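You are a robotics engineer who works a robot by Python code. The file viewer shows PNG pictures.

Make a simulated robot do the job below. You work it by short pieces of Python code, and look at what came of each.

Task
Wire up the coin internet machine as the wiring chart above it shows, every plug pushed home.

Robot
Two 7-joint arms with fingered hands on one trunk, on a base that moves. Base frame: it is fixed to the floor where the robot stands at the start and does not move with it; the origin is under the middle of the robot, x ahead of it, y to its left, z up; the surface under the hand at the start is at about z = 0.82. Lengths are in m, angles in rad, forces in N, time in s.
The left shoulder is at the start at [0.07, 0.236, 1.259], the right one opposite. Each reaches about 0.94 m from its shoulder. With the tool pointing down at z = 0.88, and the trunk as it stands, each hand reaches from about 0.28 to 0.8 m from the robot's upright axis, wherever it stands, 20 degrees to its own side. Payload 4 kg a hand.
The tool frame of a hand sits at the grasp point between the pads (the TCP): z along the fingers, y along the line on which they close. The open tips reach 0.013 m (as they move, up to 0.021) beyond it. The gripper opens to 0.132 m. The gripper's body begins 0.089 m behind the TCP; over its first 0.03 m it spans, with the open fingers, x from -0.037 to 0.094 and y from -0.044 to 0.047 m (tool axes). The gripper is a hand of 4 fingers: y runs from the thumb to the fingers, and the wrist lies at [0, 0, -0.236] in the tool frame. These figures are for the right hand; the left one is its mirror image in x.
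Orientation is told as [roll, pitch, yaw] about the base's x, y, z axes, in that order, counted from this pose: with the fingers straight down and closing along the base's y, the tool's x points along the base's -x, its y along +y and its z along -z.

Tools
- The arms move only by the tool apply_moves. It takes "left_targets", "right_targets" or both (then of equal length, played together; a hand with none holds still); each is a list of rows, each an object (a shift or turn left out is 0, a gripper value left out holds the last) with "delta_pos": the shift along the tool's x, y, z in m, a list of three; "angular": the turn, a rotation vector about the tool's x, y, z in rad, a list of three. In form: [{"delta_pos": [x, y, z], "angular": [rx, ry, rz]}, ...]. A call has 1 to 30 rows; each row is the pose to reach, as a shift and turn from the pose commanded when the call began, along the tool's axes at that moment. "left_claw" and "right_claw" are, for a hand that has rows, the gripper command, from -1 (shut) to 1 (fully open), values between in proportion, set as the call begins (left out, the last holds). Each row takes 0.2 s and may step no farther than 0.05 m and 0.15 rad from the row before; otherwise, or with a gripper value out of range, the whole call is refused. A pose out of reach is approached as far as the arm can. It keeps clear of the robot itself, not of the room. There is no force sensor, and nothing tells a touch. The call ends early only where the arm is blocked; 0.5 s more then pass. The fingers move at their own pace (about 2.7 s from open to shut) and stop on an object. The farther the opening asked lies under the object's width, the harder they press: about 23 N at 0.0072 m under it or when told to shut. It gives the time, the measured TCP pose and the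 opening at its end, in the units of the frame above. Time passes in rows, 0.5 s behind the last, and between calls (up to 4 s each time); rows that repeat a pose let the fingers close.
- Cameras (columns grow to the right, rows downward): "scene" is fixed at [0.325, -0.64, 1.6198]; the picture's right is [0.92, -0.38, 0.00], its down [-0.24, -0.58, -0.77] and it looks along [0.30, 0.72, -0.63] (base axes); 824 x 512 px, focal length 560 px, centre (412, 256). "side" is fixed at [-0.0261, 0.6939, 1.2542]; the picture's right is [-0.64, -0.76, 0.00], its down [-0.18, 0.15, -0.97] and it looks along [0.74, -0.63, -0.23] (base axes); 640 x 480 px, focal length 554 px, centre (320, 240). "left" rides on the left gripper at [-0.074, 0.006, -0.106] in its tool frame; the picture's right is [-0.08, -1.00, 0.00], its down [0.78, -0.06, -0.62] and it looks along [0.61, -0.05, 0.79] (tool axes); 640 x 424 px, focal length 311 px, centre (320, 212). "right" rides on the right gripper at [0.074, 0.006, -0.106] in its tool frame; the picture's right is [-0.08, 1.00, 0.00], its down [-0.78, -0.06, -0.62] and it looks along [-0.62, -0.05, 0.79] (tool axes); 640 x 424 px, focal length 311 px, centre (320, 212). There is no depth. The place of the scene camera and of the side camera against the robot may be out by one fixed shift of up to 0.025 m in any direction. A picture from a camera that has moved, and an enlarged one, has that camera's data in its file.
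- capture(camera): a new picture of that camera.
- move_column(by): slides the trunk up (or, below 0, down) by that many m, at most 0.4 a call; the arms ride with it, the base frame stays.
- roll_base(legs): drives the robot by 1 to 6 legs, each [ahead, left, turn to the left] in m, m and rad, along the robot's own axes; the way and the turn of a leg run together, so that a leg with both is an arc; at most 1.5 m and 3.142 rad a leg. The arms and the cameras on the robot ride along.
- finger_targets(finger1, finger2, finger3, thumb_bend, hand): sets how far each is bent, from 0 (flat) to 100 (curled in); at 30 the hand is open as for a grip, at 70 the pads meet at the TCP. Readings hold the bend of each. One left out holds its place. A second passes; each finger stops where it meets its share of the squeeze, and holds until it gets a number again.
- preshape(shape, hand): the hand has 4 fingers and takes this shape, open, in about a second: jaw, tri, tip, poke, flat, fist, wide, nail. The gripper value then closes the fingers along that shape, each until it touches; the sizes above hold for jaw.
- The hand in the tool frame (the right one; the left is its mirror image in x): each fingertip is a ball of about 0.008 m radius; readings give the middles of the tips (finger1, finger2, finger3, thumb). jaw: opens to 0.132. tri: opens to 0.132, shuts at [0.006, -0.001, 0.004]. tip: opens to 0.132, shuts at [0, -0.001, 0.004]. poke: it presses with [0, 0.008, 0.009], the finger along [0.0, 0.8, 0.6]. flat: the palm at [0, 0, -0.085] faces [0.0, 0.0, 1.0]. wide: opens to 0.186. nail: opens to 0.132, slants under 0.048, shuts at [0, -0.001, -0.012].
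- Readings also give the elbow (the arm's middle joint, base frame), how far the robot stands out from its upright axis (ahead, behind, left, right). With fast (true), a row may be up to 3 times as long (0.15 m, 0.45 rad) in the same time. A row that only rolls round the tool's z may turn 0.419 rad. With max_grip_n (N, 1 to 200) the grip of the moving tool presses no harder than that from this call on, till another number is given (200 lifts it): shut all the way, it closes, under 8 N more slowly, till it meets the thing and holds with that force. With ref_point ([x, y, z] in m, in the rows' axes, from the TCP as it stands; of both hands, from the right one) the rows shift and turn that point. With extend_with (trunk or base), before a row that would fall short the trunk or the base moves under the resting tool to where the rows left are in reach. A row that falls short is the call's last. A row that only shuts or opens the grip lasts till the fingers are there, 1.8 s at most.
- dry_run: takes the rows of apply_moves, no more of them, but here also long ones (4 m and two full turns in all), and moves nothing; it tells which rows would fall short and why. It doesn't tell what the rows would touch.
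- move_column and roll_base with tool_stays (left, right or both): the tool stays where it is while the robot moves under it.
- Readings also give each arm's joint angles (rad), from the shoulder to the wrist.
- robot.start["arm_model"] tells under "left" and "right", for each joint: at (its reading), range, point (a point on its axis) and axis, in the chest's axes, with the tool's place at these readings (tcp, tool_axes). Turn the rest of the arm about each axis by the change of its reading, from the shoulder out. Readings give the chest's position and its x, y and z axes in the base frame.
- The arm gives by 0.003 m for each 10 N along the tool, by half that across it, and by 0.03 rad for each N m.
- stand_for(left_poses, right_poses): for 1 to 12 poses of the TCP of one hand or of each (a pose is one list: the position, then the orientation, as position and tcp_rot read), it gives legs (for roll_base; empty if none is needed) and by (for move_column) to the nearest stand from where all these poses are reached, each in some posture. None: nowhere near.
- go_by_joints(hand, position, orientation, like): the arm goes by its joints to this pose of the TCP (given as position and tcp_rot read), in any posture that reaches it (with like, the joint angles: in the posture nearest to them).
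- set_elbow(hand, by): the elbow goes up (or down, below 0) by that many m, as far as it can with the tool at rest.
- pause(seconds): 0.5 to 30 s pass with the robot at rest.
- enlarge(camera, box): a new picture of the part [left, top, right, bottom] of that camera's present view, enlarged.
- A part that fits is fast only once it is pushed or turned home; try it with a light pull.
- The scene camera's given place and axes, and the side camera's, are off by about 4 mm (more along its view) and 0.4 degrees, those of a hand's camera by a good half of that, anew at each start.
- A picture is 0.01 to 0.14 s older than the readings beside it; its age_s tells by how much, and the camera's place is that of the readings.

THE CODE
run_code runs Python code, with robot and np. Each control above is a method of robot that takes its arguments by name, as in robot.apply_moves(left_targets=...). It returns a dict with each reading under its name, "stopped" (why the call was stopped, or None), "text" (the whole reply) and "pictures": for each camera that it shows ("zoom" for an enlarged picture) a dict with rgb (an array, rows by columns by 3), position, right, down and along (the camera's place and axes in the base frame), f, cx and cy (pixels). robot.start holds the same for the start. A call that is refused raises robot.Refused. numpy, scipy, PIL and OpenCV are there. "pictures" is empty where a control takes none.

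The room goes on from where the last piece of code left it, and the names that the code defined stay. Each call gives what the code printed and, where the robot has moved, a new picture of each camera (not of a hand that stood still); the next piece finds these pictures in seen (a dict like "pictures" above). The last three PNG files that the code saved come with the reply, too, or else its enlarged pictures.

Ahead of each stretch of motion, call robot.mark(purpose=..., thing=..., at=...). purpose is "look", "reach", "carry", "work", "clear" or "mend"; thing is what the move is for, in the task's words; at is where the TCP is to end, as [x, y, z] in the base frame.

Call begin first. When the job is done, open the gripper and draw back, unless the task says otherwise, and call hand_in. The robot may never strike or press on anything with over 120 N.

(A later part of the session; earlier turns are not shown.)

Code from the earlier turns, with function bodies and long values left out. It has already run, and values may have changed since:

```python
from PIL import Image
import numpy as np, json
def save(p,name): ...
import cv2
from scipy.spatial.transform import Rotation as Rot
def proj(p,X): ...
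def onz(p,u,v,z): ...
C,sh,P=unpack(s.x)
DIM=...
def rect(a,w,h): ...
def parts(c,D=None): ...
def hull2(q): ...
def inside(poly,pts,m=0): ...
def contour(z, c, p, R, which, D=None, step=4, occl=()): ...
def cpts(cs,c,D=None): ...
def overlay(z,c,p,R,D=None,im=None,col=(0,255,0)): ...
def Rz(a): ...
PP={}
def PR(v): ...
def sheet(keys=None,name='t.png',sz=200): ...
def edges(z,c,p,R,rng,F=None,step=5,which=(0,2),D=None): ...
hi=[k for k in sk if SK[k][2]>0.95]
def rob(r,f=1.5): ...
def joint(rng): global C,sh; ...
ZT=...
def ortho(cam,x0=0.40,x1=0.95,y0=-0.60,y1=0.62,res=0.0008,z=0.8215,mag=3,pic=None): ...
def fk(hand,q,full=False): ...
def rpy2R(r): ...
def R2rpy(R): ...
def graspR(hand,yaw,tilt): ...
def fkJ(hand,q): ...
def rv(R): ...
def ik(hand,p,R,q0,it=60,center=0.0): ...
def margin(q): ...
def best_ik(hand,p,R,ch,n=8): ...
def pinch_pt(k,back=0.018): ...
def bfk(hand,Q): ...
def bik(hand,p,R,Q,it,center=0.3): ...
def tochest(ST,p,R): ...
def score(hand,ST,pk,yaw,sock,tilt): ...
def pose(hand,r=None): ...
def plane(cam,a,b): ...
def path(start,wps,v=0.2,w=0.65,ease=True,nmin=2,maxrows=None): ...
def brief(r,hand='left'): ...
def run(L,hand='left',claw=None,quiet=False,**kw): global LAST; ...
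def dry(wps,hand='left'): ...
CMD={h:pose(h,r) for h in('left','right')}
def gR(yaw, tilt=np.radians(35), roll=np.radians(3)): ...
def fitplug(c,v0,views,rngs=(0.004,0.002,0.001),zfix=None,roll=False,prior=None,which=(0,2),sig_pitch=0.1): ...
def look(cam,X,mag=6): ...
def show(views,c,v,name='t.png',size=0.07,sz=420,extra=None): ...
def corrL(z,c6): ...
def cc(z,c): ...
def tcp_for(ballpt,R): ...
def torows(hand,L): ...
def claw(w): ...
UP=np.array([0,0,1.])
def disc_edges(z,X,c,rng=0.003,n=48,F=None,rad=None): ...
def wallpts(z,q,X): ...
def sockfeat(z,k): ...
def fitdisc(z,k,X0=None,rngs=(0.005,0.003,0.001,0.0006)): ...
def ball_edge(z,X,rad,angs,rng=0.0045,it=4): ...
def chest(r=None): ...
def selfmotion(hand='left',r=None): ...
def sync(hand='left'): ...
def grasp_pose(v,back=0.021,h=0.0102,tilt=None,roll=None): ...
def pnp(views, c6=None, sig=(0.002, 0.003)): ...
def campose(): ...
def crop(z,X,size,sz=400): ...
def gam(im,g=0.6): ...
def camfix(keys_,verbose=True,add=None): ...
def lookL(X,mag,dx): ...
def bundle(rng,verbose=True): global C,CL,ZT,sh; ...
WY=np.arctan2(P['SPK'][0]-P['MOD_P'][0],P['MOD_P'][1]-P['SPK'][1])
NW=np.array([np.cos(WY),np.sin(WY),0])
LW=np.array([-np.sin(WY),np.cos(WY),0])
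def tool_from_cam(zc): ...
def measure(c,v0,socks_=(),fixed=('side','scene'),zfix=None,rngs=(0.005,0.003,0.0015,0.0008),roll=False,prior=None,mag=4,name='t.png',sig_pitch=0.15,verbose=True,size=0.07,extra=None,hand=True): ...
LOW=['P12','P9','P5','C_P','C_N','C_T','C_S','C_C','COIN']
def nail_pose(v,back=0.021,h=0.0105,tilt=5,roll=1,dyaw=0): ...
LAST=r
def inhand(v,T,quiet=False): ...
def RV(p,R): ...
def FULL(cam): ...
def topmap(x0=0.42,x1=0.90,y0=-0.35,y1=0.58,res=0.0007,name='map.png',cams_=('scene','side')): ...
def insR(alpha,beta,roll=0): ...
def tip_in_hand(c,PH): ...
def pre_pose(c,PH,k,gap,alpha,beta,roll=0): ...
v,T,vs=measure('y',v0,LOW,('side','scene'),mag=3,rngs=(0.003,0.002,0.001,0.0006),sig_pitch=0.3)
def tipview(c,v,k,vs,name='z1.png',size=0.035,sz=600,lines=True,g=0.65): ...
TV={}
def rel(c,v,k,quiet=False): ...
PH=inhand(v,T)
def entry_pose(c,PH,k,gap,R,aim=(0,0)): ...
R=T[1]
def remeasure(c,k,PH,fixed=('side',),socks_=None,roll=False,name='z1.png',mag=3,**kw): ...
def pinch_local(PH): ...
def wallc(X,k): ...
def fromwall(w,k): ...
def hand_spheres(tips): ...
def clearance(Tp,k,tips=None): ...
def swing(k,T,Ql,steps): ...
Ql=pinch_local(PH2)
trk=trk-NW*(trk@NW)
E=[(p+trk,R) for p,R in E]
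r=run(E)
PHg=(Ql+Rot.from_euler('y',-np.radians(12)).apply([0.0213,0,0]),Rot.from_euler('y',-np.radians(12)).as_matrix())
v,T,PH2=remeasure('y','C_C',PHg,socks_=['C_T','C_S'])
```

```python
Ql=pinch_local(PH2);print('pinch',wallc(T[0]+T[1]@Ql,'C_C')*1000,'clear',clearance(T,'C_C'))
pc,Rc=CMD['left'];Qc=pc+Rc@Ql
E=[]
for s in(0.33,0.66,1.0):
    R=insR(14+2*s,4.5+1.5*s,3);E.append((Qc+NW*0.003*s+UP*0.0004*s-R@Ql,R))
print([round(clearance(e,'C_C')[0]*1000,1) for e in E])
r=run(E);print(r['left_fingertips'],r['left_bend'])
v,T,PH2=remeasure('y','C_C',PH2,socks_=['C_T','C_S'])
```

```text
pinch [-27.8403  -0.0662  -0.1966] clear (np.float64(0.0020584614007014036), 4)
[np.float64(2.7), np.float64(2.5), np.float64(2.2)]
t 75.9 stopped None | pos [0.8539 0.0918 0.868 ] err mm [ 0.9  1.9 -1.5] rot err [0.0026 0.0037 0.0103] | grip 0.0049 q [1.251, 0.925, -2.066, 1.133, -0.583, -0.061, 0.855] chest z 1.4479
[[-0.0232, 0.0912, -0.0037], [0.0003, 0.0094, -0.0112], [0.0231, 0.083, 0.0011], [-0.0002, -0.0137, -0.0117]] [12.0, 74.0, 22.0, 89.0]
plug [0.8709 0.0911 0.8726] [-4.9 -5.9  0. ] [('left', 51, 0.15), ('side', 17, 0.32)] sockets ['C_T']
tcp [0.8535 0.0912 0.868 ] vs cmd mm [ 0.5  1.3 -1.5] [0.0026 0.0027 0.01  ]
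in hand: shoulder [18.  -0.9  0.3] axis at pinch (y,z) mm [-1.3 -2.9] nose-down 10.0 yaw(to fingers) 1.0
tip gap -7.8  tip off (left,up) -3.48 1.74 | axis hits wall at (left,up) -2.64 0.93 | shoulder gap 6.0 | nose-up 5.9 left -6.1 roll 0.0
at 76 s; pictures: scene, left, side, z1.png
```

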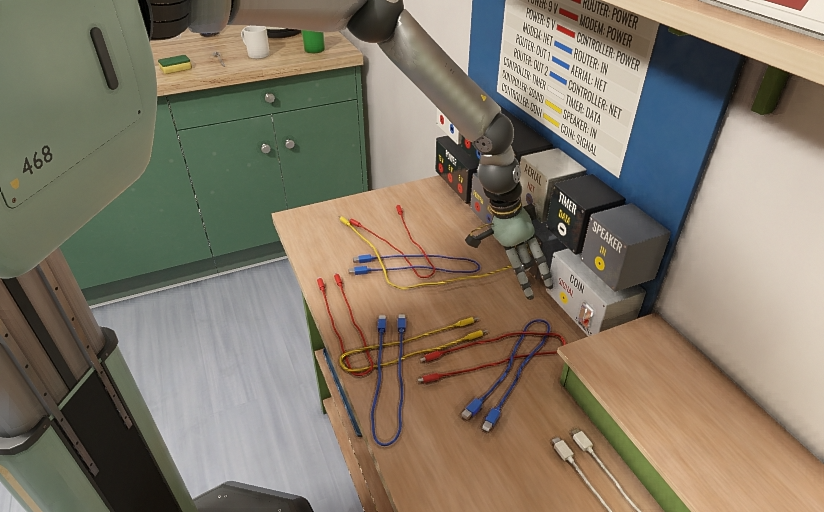

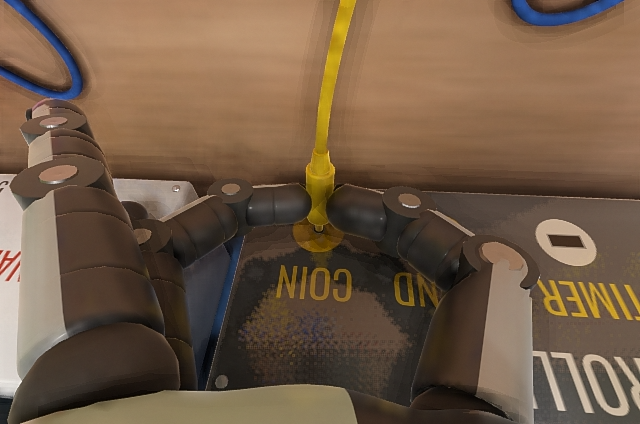

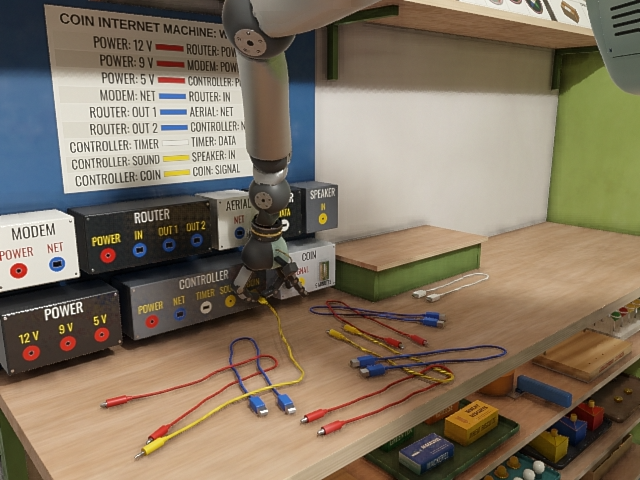

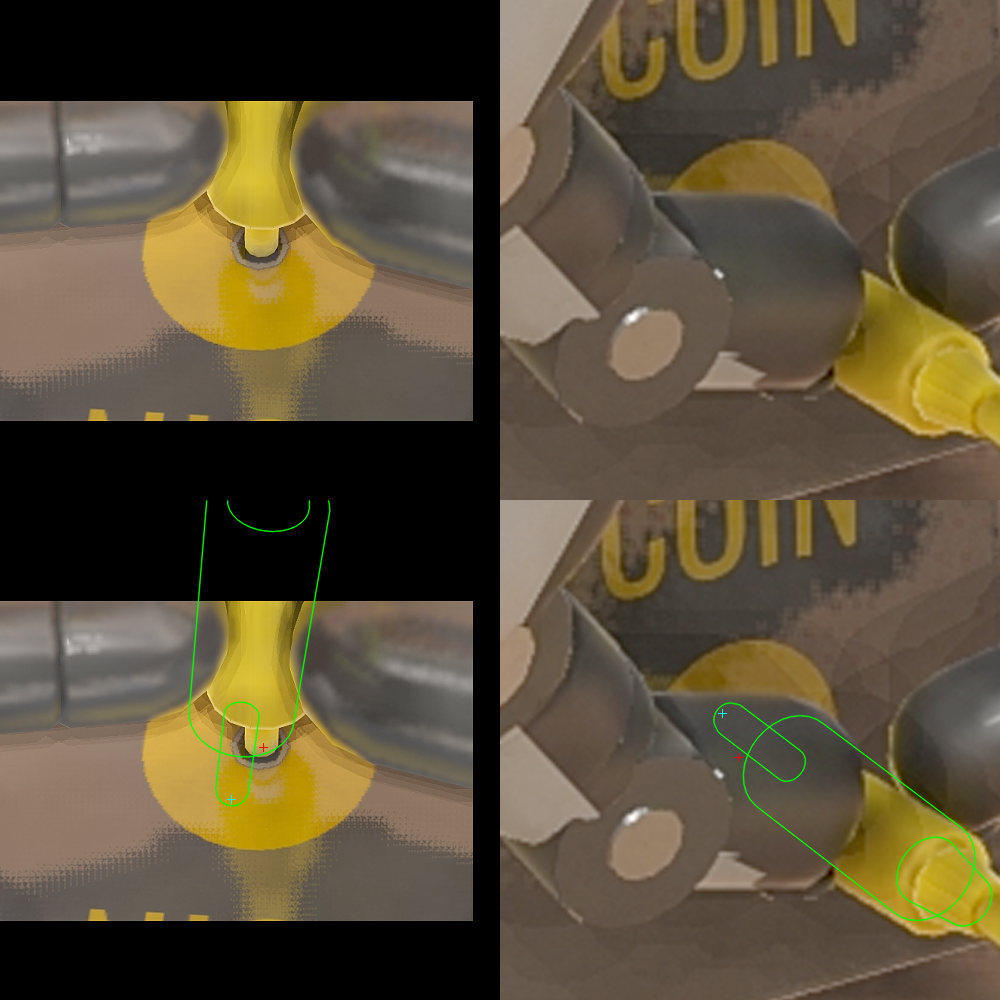

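```python
Ql=np.array([0,-0.0016,-0.0044]);pc,Rc=CMD['left'];Qc=pc+Rc@Ql
print('true pinch',wallc(T[0]+T[1]@Ql,'C_C')*1000,clearance(T,'C_C'))
E=[]
for s,dd in((0.3,0),(0.6,0),(0.8,0.0015),(1.0,0.0035)):
    R=insR(16+4*s,6+2.5*s,3);E.append((Qc+NW*dd-R@Ql,R))
print([round(clearance(e,'C_C')[0]*1000,1) for e in E])
a=look('left',P['C_C']-NW*0.02,3)
r=run(E,claw=-1.0,max_grip_n=16);print(r['left_fingertips'],r['left_bend'])
b=look('left',P['C_C']-NW*0.02,3)
Image.fromarray(gam(np.hstack([a['rgb'],b['rgb']]),0.7)).save('z1.png');save(look('side',P['C_C']-NW*0.02),'z2.png')
```

```text
true pinch [-24.4929   0.4079  -0.0924] (np.float64(0.0008460329384232818), 4)
[np.float64(3.4), np.float64(4.6), np.float64(3.9), np.float64(2.6)]
t 77.2 stopped None | pos [0.8559 0.0924 0.8683] err mm [-0.8  2.5 -1.3] rot err [0.0059 0.005  0.0042] | grip 0.0026 q [1.244, 0.956, -2.077, 1.187, -0.511, -0.131, 0.81] chest z 1.4478
[[-0.0228, 0.0866, 0.0018], [0.0002, 0.0087, -0.0107], [0.0236, 0.0794, 0.0036], [-0.0002, -0.0137, -0.0117]] [17.0, 74.0, 26.0, 89.0]
at 77 s; pictures: scene, left, side, z1.png, z2.png
```

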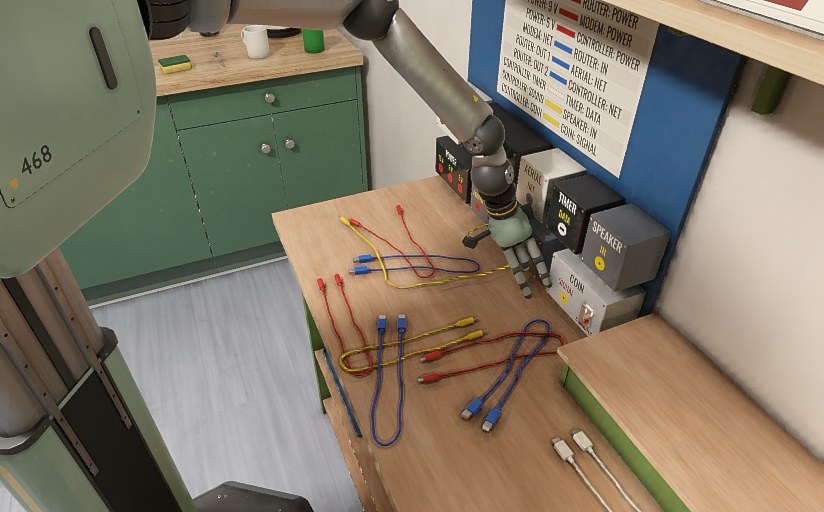

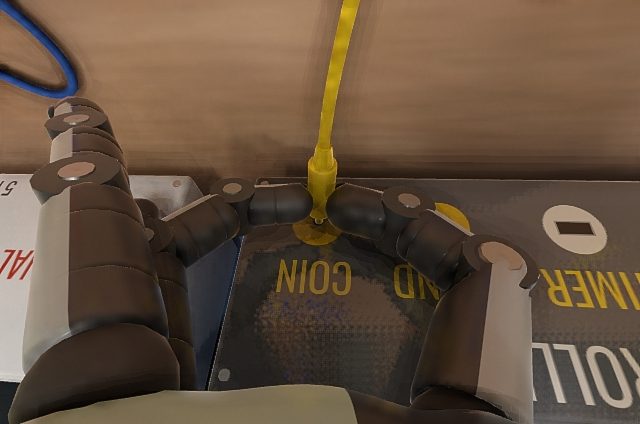

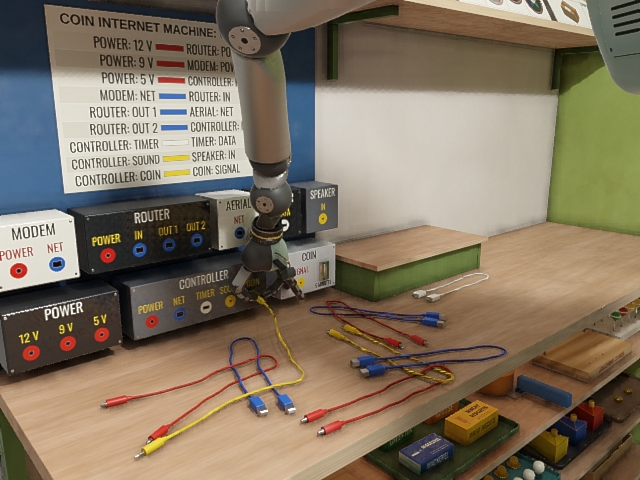

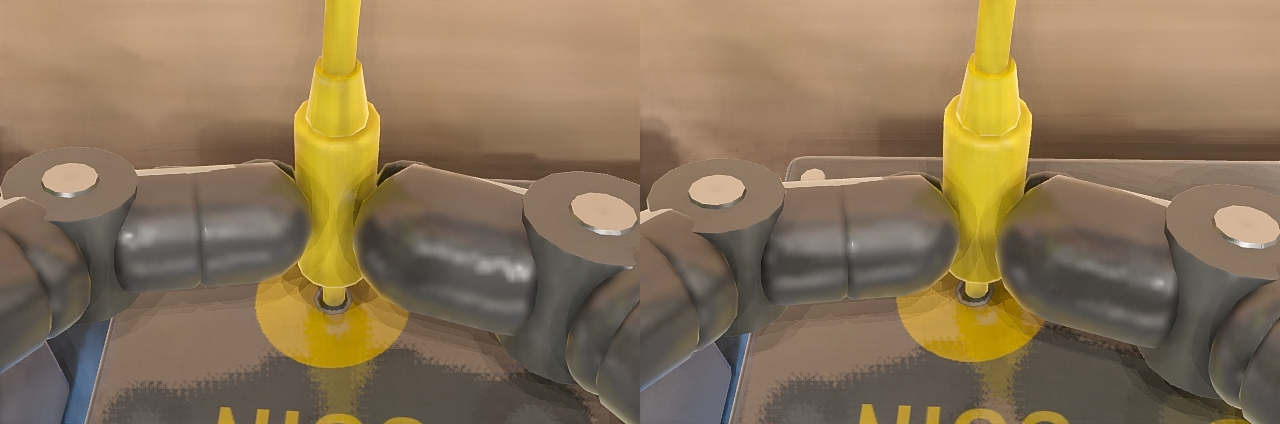

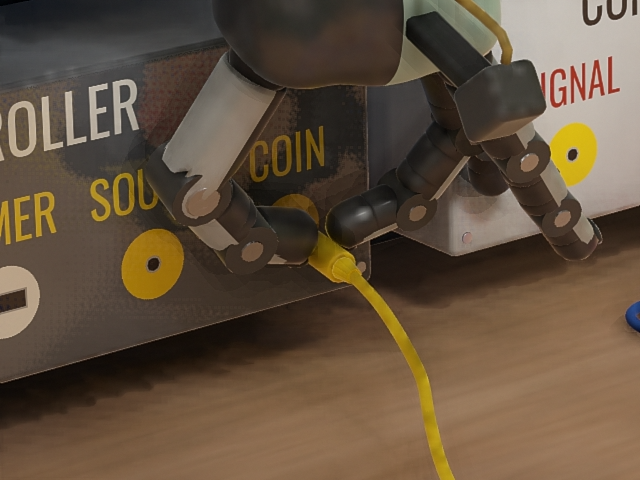

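```python
def thru(k):
    def f(p,R,T):
        a=R[:,0];d=p-P[k];hit=d-a*(d@NW)/(a@NW);return [hit@LW/0.0003,hit[2]/0.0003]
    return f
def inserted(c,k,gap0,pitch0=0,fixed=('side',),socks_=None,name='t.png',mag=3,rngs=(0.003,0.002,0.001,0.0006),hand=True,roll0=0):
    v0=np.r_[P[k]-NW*gap0,WY,np.radians(-pitch0),roll0]
    v,T,vs=measure(c,v0,[s for s in LOW+hi if s!=k] if socks_ is None else socks_,fixed,mag=mag,rngs=rngs,sig_pitch=0.2,prior=thru(k),name=name,hand=hand,roll=c in'bw')
    rel(c,v,k);return v,T,vs
v,T,vs=inserted('y','C_C',0.009,3)
PH2=inhand(v,T)
```

```text
plug [0.8679 0.0942 0.8716] [-4.8 -4.9 -0. ] [('left', 89, 0.12), ('side', 26, 0.23)] sockets ['C_T']
tcp [0.8567 0.0927 0.8688] vs cmd mm [-0.   2.8 -0.8] [0.0069 0.0044 0.0042]
tip gap -4.9  tip off (left,up) -0.30 0.46 | axis hits wall at (left,up) 0.23 0.04 | shoulder gap 9.0 | nose-up 4.9 left -6.1 roll -0.0
in hand: shoulder [11.3 -2.7  1. ] axis at pinch (y,z) mm [-2.3 -2. ] nose-down 14.7 yaw(to fingers) -2.0
at 77 s; pictures: t.png
```

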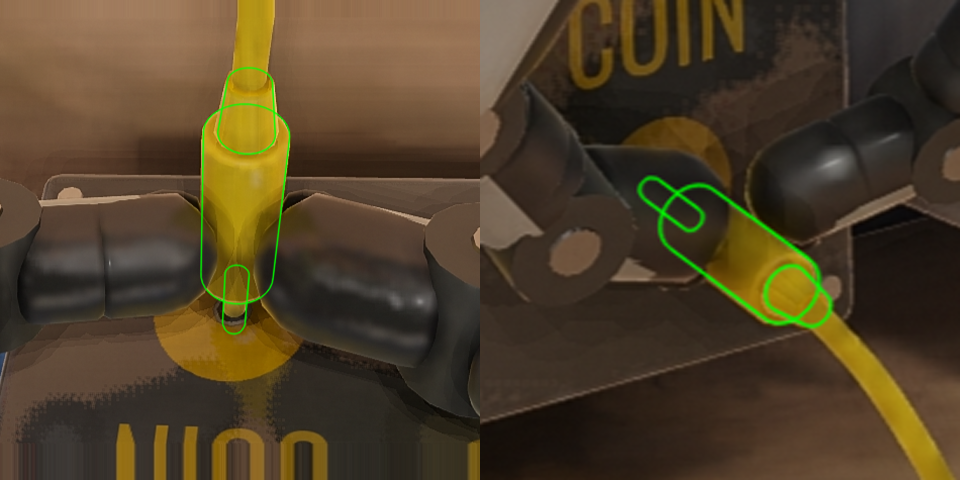

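```python
CMD['left']=T
NBc=np.array([0,-0.0012,-0.0113])
w0=wallc(T[0]+T[1]@NBc,'C_C');print(w0*1000)
def bp(k,w,al,be,ro=3): R=insR(al,be,ro);return fromwall(w,k)-R@NBc,R
tgt=np.array([-0.045,0.0025,-0.002])
robot.mark(purpose='reach',thing='rear of the yellow plug in CONTROLLER: COIN',at=bp('C_C',tgt,14,3)[0].tolist())
E=[T,T,bp('C_C',w0+(tgt-w0)*0.25,19,7),bp('C_C',w0+(tgt-w0)*0.6,17,5),bp('C_C',w0+(tgt-w0)*0.9,15,3.5),bp('C_C',tgt,14,3)]
r=run(E,claw=claw(0.02),max_grip_n=200);print(r['left_fingertips'],r['left_bend'])
v,T,vs=inserted('y','C_C',0.009,6)
```

```text
[-23.7977   2.1478   7.0899]
t 80.0 stopped None | pos [0.8359 0.0917 0.8596] err mm [ 1.3 -1.2  0.2] rot err [-0.0048  0.0031 -0.0029] | grip 0.0204 q [1.227, 0.932, -2.042, 1.162, -0.604, -0.075, 0.901] chest z 1.4472
[[-0.0228, 0.1032, -0.013], [0.0, 0.0175, -0.0109], [0.0229, 0.1028, -0.0121], [0.0002, -0.0201, -0.0133]] [1.0, 70.0, 1.0, 52.0]
plug [0.8682 0.0937 0.8716] [-0.6 -4.3 -0. ] [('left', 102, 0.07), ('side', 30, 0.12)] sockets ['C_T', 'C_S']
tcp [0.8357 0.0901 0.8593] vs cmd mm [ 1.1 -2.8 -0.1] [-0.0045  0.0018 -0.0029]
tip gap -5.2  tip off (left,up) 0.16 0.40 | axis hits wall at (left,up) 0.33 0.01 | shoulder gap 8.7 | nose-up 4.3 left -1.9 roll -0.0
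at 80 s; pictures: scene, left, side, t.png
```

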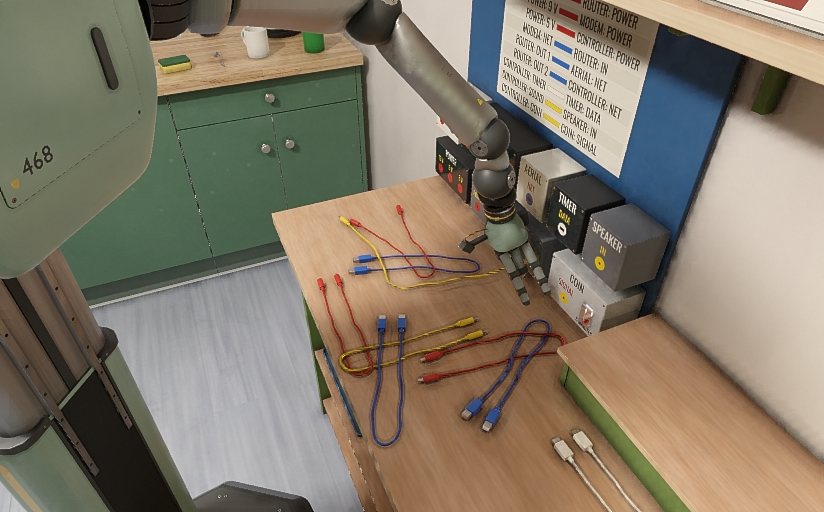

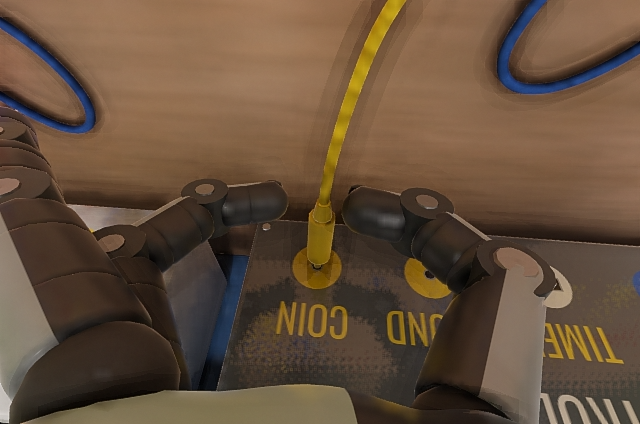

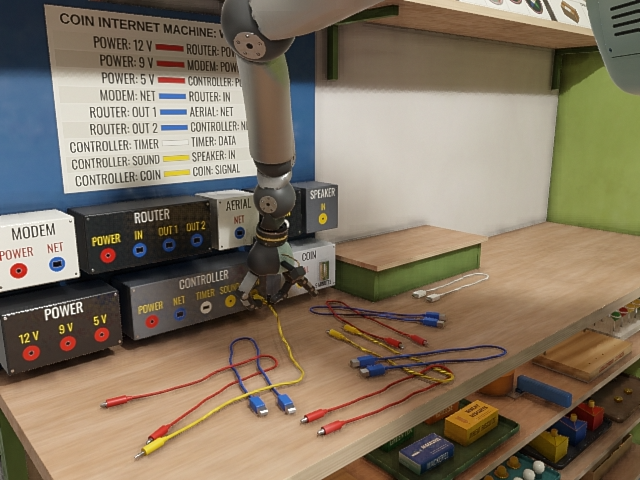

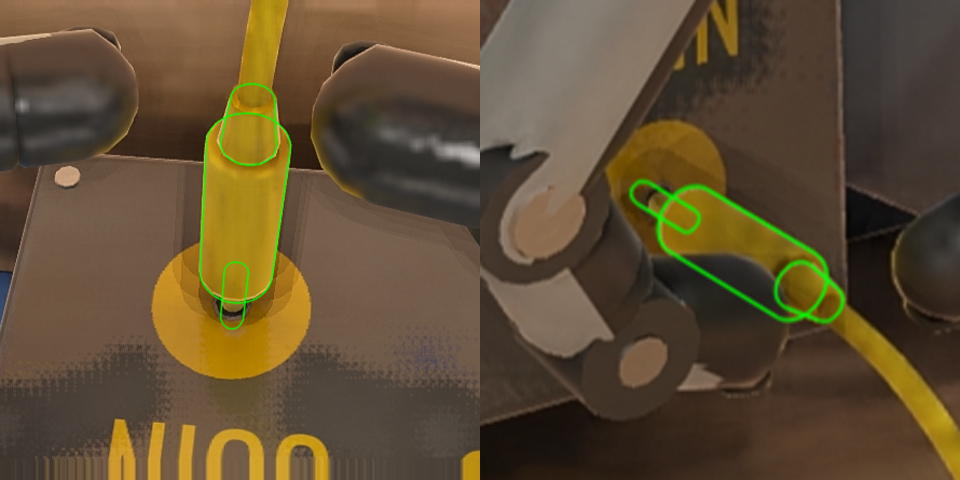

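```python
CMD['left']=T
print(wallc(T[0]+T[1]@NBc,'C_C')*1000,'neck',wallc(PR(v)[0]-PR(v)[1][:,0]*0.034,'C_C')*1000)
robot.mark(purpose='work',thing='yellow plug home into CONTROLLER: COIN',at=bp('C_C',[-0.032,0,0.001],14,3)[0].tolist())
A=bp('C_C',[-0.0435,0.0012,-0.0015],14,3)
r=run([A]*3,claw=-1.0,max_grip_n=20);print(r['left_fingertips'],r['left_bend'])
v,T,vs=inserted('y','C_C',0.0087,4,name='z1.png');print('ball line',wallc(T[0]+T[1]@NBc,'C_C')*1000)
```

```text
[-43.8902  -0.2197  -2.1251] neck [-42.6212   1.7141  -3.1687]
t 81.1 stopped None | pos [0.8348 0.0926 0.8604] err mm [-1.3  1.   0.5] rot err [-0.0048  0.0031 -0.0029] | grip 0.0015 q [1.229, 0.937, -2.042, 1.166, -0.604, -0.075, 0.897] chest z 1.4472
[[-0.0228, 0.1032, -0.013], [0.0005, 0.008, -0.01], [0.0229, 0.1028, -0.0121], [0.0003, -0.0128, -0.0108]] [1.0, 74.0, 1.0, 59.0]
plug [0.8681 0.0931 0.8715] [ 0.1 -5.9  0. ] [('left', 78, 0.14), ('side', 26, 0.2)] sockets ['C_T']
tcp [0.8354 0.0913 0.8609] vs cmd mm [-0.7 -0.3  1. ] [-0.0048  0.0007 -0.0031]
tip gap -5.1  tip off (left,up) -0.24 0.66 | axis hits wall at (left,up) -0.13 0.13 | shoulder gap 8.8 | nose-up 5.9 left -1.2 roll 0.0
ball line [-44.1443   0.9617  -0.5315]
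at 81 s; pictures: scene, left, side, z1.png
```

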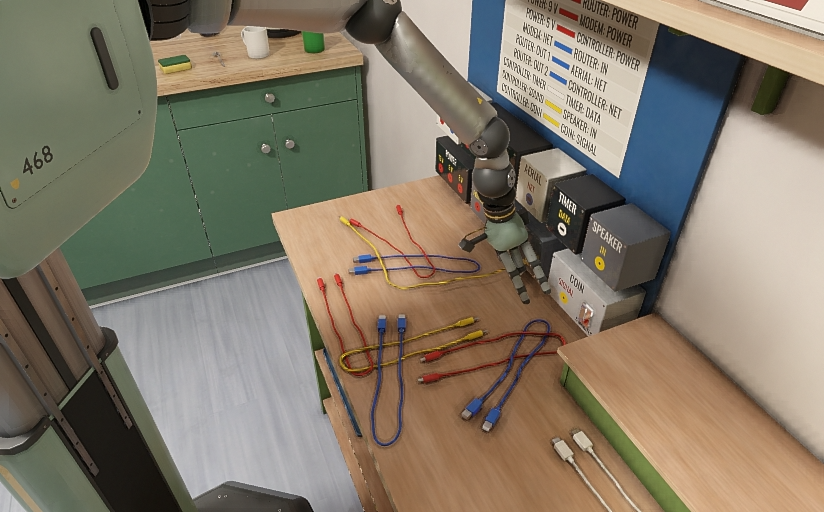

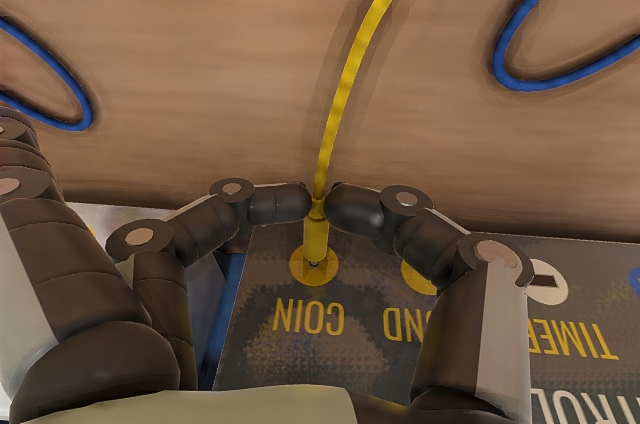

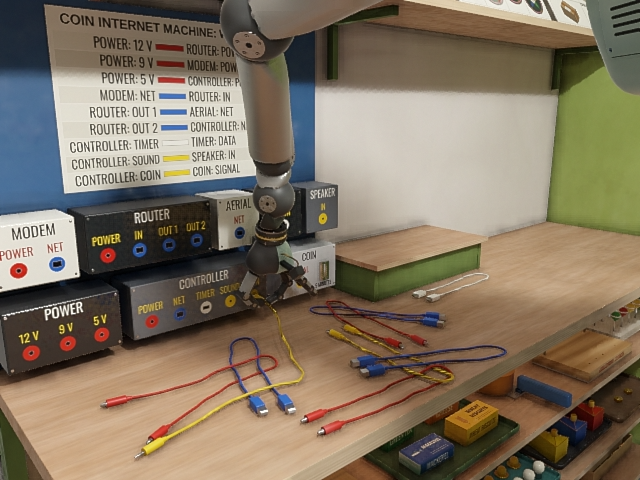

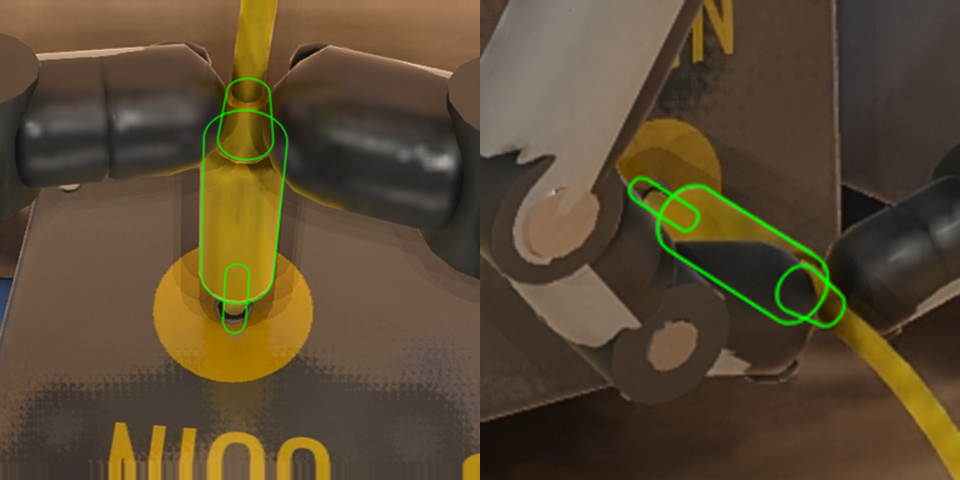

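```python
pc,Rc=CMD['left']
E=[(pc+NW*a+UP*b+LW*c_,Rc) for a,b,c_ in((0.0005,0.0015,-0.0003),(0.002,0.0028,-0.0006),(0.0045,0.003,-0.0008),(0.007,0.003,-0.0008),(0.0095,0.003,-0.0008),(0.0115,0.003,-0.0008))]
print([round(clearance(e,'C_C')[0]*1000,1) for e in E])
r=run(E);print(r['left_fingertips'],r['left_bend'])
v,T,vs=inserted('y','C_C',0.001,1,name='z1.png',rngs=(0.004,0.003,0.002,0.001,0.0006));print('ball line',wallc(T[0]+T[1]@NBc,'C_C')*1000)
Image.fromarray(gam(look('left',P['C_C']-NW*0.015,3.5)['rgb'],0.7)).save('z2.png')
```

```text
[np.float64(18.4), np.float64(16.9), np.float64(14.4), np.float64(11.9), np.float64(9.4), np.float64(7.4)]
t 82.8 stopped None | pos [0.8419 0.0921 0.862 ] err mm [-5.7  1.  -0.9] rot err [0.0048 0.0009 0.0025] | grip 0.0004 q [1.23, 0.92, -2.037, 1.131, -0.623, -0.061, 0.894] chest z 1.4479
[[-0.0234, 0.0851, -0.0006], [-0.0002, 0.0058, -0.0106], [0.0225, 0.0834, 0.0017], [0.0, -0.0106, -0.0135]] [19.0, 76.0, 21.0, 90.0]
plug [0.8824 0.0934 0.8724] [-0.   1.3  0. ] [('left', 61, 0.19), ('side', 11, 0.17)] sockets ['C_T']
tcp [0.8418 0.0912 0.8624] vs cmd mm [-5.8  0.2 -0.5] [0.0052 0.0009 0.002 ]
tip gap -19.5  tip off (left,up) -0.32 -0.24 | axis hits wall at (left,up) 0.14 0.22 | shoulder gap -5.5 | nose-up -1.3 left -1.3 roll 0.0
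ball line [-37.831    0.6369   1.0526]
at 83 s; pictures: scene, left, side, z1.png, z2.png
```

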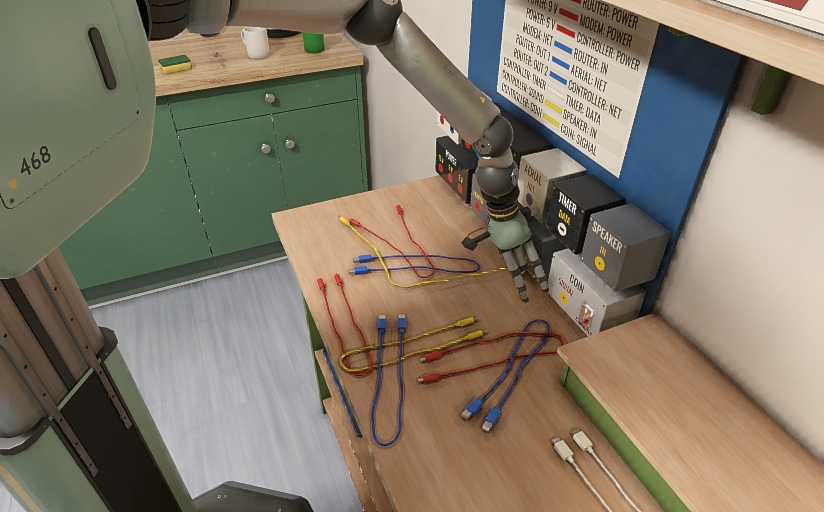

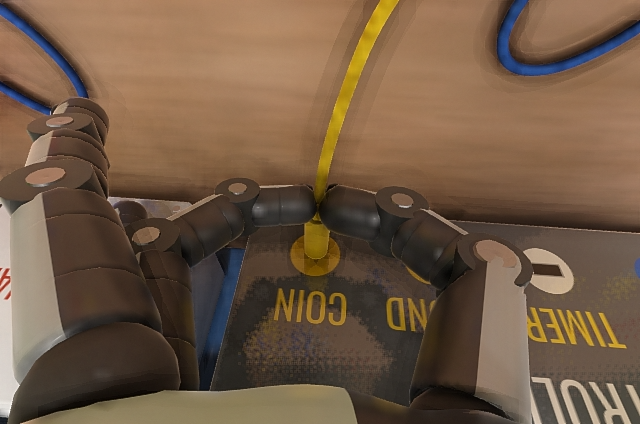

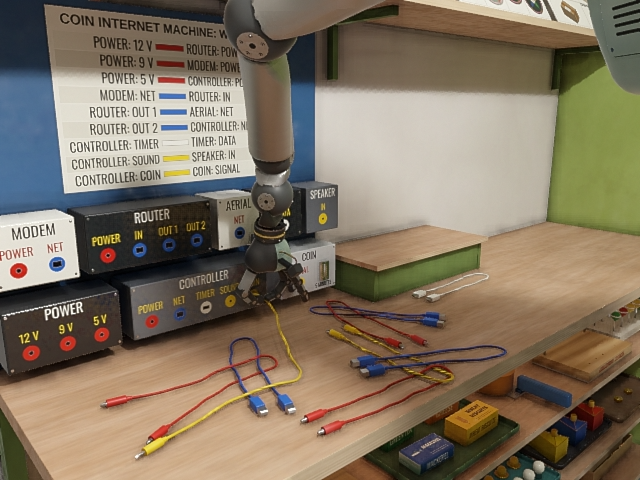

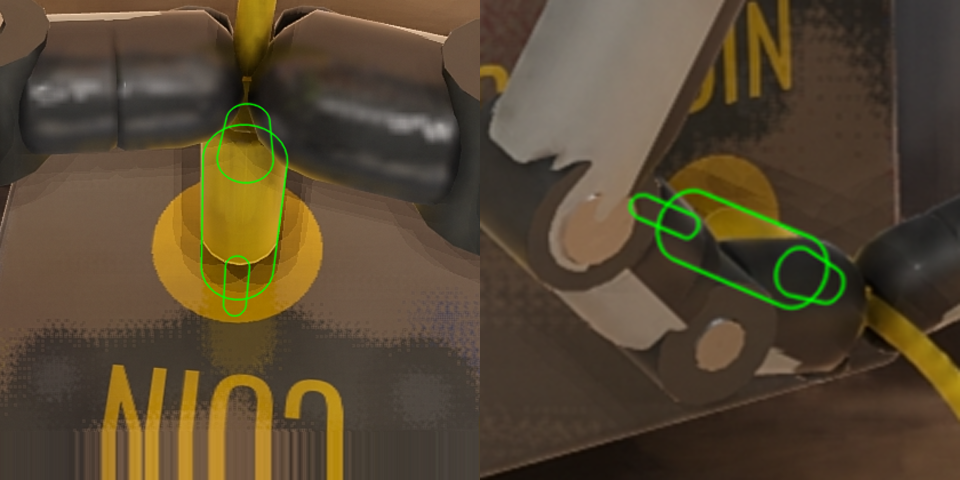

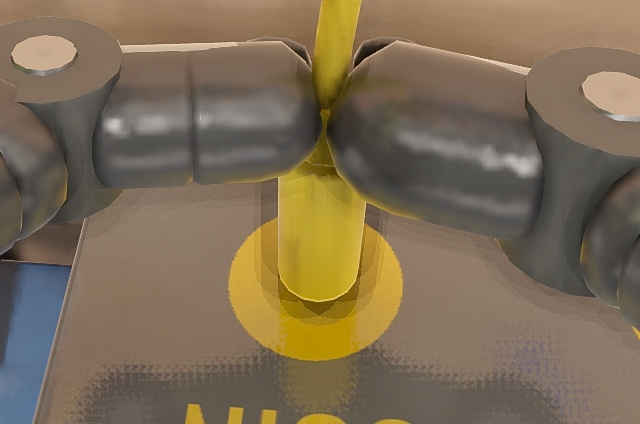

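```python
pc,Rc=CMD['left']
robot.mark(purpose='work',thing='light pull on the yellow plug in CONTROLLER: COIN',at=(pc-NW*0.011).tolist())
r=run([(pc-NW*a,Rc) for a in(0.003,0.0055,0.008,0.011)],claw=-1.0,max_grip_n=4);print(r['left_fingertips'])
a=look('left',P['C_C']-NW*0.015,3.5)
pc,Rc=CMD['left']
robot.mark(purpose='clear',thing='yellow plug in CONTROLLER: COIN',at=(pc-NW*0.012+UP*0.022).tolist())
r=run([(pc,Rc),(pc+UP*0.004-NW*0.002,Rc),(pc+UP*0.013-NW*0.007,Rc),(pc+UP*0.022-NW*0.012,Rc)],claw=claw(0.021),max_grip_n=200)
v,T,vs=inserted('y','C_C',0.002,1,name='z1.png',fixed=('side','scene'))
b=look('left',P['C_C']-NW*0.012,6)
Image.fromarray(gam(np.hstack([a['rgb'],b['rgb']]),0.7)).save('z2.png')
```

```text
t 84.1 stopped None | pos [0.8404 0.0922 0.8622] err mm [ 3.8  1.4 -0.7] rot err [ 0.0009 -0.005   0.0065] | grip 0.0 q [1.23, 0.937, -2.032, 1.168, -0.616, -0.089, 0.901] chest z 1.4483
[[-0.023, 0.0809, 0.0016], [-0.0004, 0.0067, -0.0097], [0.0226, 0.0813, 0.0017], [0.0007, -0.0126, -0.0126]]
t 85.9 stopped None | pos [0.8236 0.0922 0.8853] err mm [-1.   1.6  0.4] rot err [ 0.0009 -0.004   0.0045] | grip 0.021 q [1.276, 1.004, -2.018, 1.295, -0.665, -0.147, 0.916] chest z 1.4495
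plug [0.8741 0.0934 0.8724] [ 0.9 -1.8 -0. ] [('left', 64, 0.08), ('side', 16, 0.12), ('scene', 8, 0.18)] sockets ['C_N', 'C_T', 'COIN']
tcp [0.8245 0.0909 0.8851] vs cmd mm [-0.1  0.4  0.2] [ 0.0021 -0.0054  0.0044]
tip gap -11.2  tip off (left,up) 0.18 0.56 | axis hits wall at (left,up) 0.24 0.22 | shoulder gap 2.8 | nose-up 1.8 left -0.3 roll -0.0
at 86 s; pictures: scene, left, side, z1.png, z2.png
```

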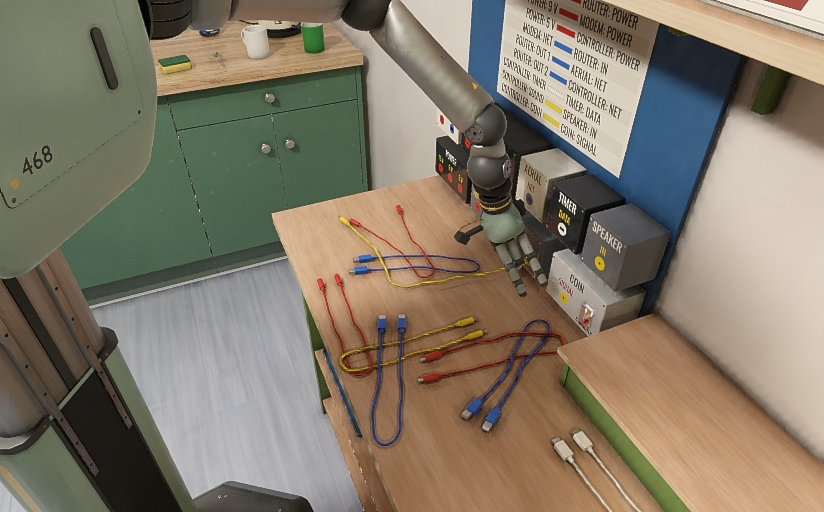

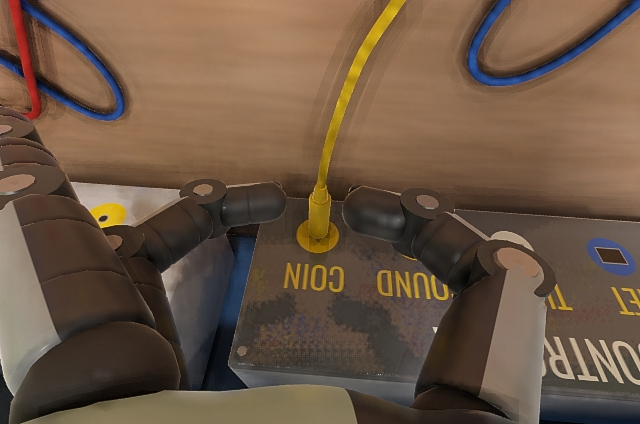

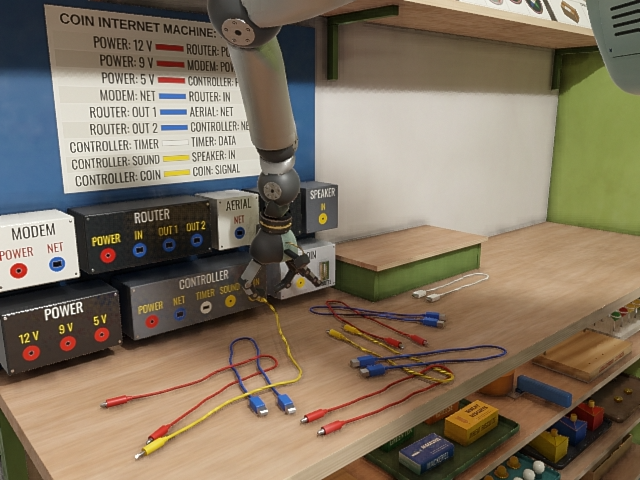

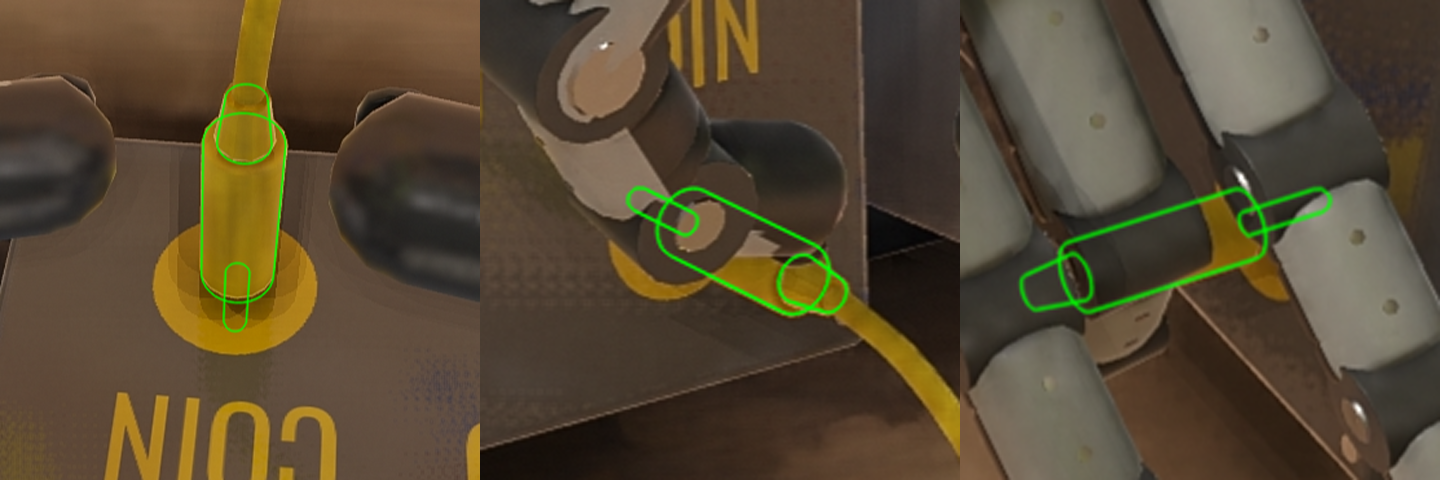

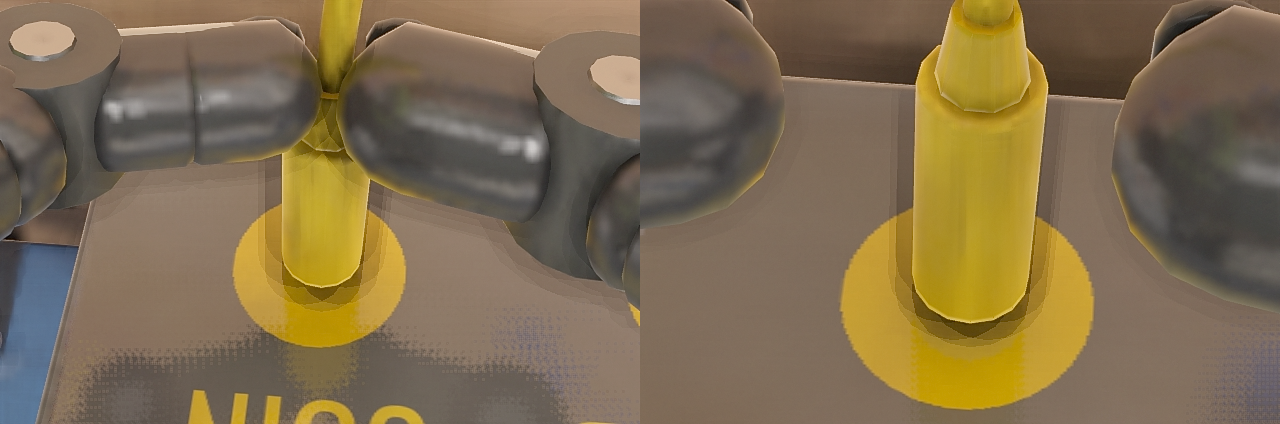

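```python
def locate(c,k,ctr_scene=None,ctr_side=None,yaw=None,v0=None,cams_=('scene','side'),name=None,rngs=(0.005,0.003,0.002,0.001),roll=False,zfix='table',size=0.08):
    if v0 is None:
        X=onz(FULL('scene'),*ctr_scene,ZT+0.007) if ctr_scene else onz(FULL('side'),*ctr_side,ZT+0.007)
        a=np.radians(yaw);v0=np.r_[X+Rz(a)@[DIM[c][0]/2,0,0],a,0,0];v0[2]=ZT+DIM[c][2]/2
    p,R=PR(v0);vw=[look(cam,p-R[:,0]*0.01) for cam in cams_]
    v,info=fitplug(c,v0,vw,rngs=rngs,zfix=ZT+DIM[c][2]/2 if zfix=='table' else zfix,roll=roll);PP[k]=v
    print(k,v[:3],np.round(np.degrees(v[3:]),1),info);return show(vw,c,v,name,size=size)
a=locate('y','Y1a',ctr_side=(151,447),yaw=108);b=locate('r','R1b',ctr_scene=(355,222),yaw=115)
Image.fromarray(np.vstack([a,b])).save('t.png')
topmap(y0=-0.1,y1=0.58,res=0.0006,cams_=('side',))
```

```text
Y1a [0.5755 0.4555 0.8256] [106.1  -0.3   0. ] [(42, 0.15), (95, 0.1)]
R1b [0.5934 0.4383 0.826 ] [118.4  -1.    0. ] [(41, 0.19), (67, 0.15)]
at 86 s; pictures: t.png, map.png
```

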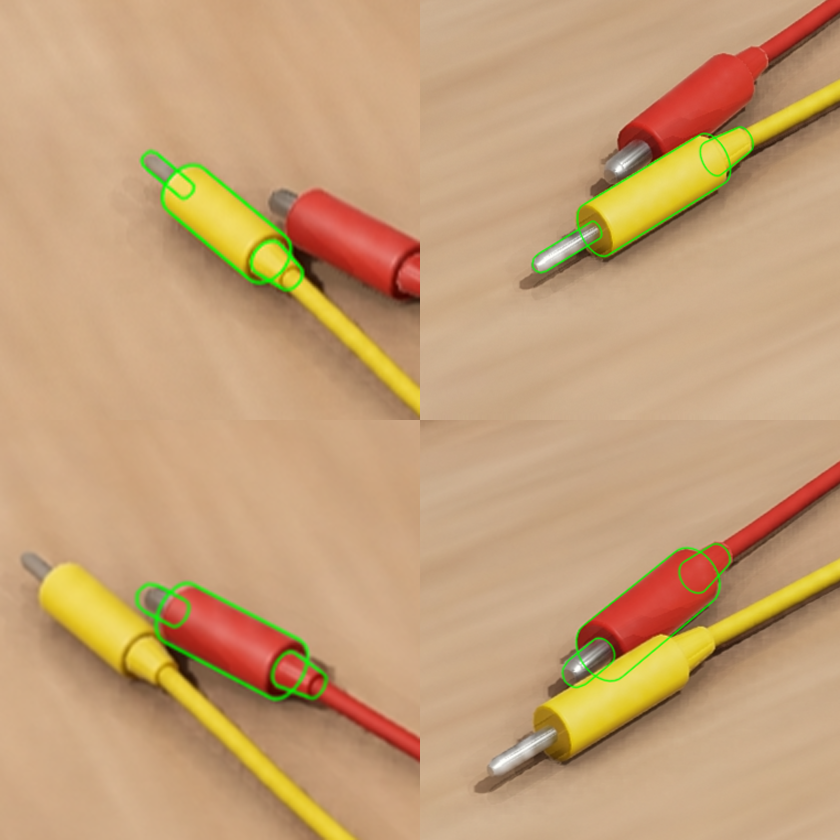

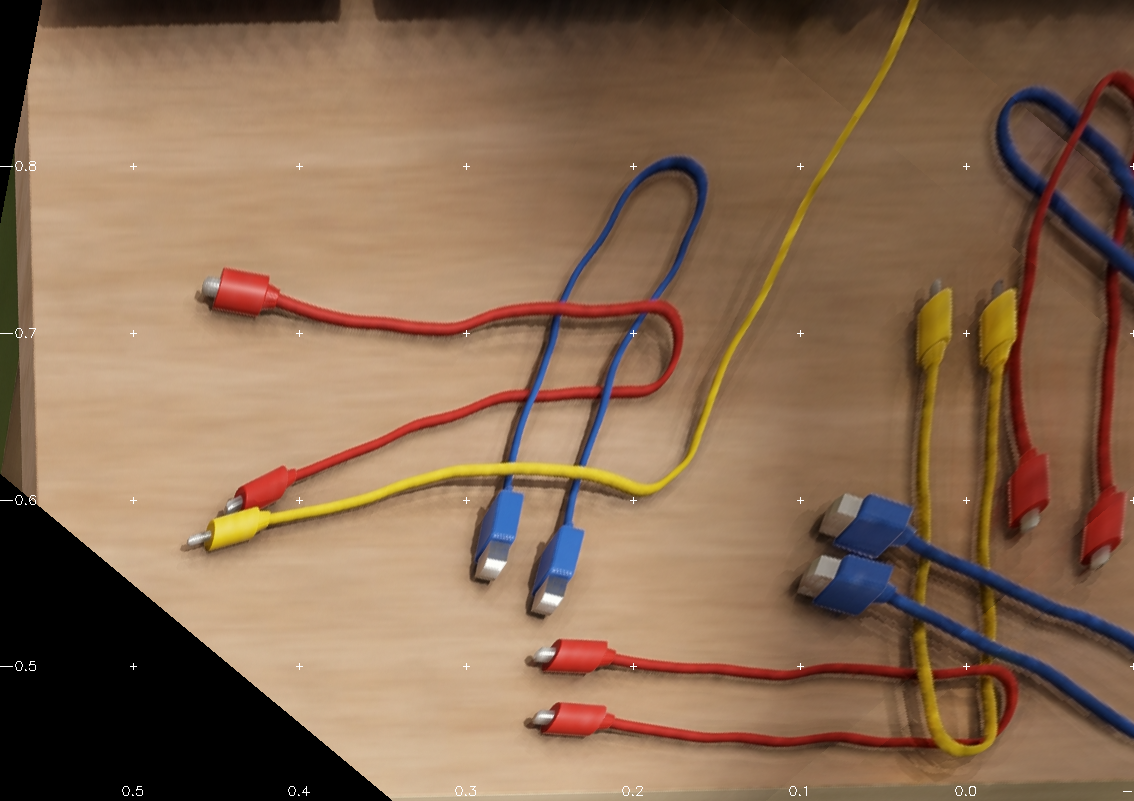

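```python
CMD['left']=T
def hover_of(G,h=0.025): return G[0]+[0,0,h],G[1]
G=nail_pose(PP['Y1a'],back=0.003,tilt=2,roll=1)
H=hover_of(G)
p0=CMD['left'][0]
W=[(p0+[-0.04,0.02,0.04],gR(np.radians(8),np.radians(10),0)),(np.array([0.68,0.28,0.96]),gR(np.radians(55),np.radians(5),0)),(H[0]+[0.01,-0.02,0.04],gR(np.radians(98),np.radians(2),0)),H]
L=path(CMD['left'],W);txt=dry(L);print(len(L),txt)
if 'every row' in txt:
    robot.mark(purpose='reach',thing='other plug of the yellow lead',at=G[0].tolist())
    r=run(L)
    v,T,vs=measure('y',PP['Y1a'],(),('side','scene'),zfix=ZT+0.0052)
    a=look('scene',P['C_C']-NW*0.012);b=look('side',P['C_C']-NW*0.012)
    Image.fromarray(np.hstack([crop(a,P['C_C']-NW*0.012,0.06,600),crop(b,P['C_C']-NW*0.012,0.06,600)])).save('z1.png')
```

```text
17 every row is in reach
left fingertips at the last pose, as now bent (base frame): [[0.683, 0.459, 0.857], [0.595, 0.458, 0.855], [0.67, 0.504, 0.858], [0.558, 0.448, 0.857]]
t 90.4 stopped None | pos [0.5772 0.4521 0.8424] err mm [-0.  -1.1 -2.2] rot err [-0.0065  0.0049 -0.0038] | grip 0.021 q [1.1, 1.585, -2.4, 1.497, -0.286, 0.049, 2.423] chest z 1.4518
plug [0.5761 0.4554 0.8253] [105.5  -0.1  -0. ] [('left', 143, 0.15), ('side', 53, 0.06), ('scene', 39, 0.3)] sockets []
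tcp [0.5794 0.451  0.8436] vs cmd mm [ 2.2 -2.2 -1. ] [-0.0068  0.0045 -0.0049]
at 90 s; pictures: scene, left, side, t.png, z1.png
```

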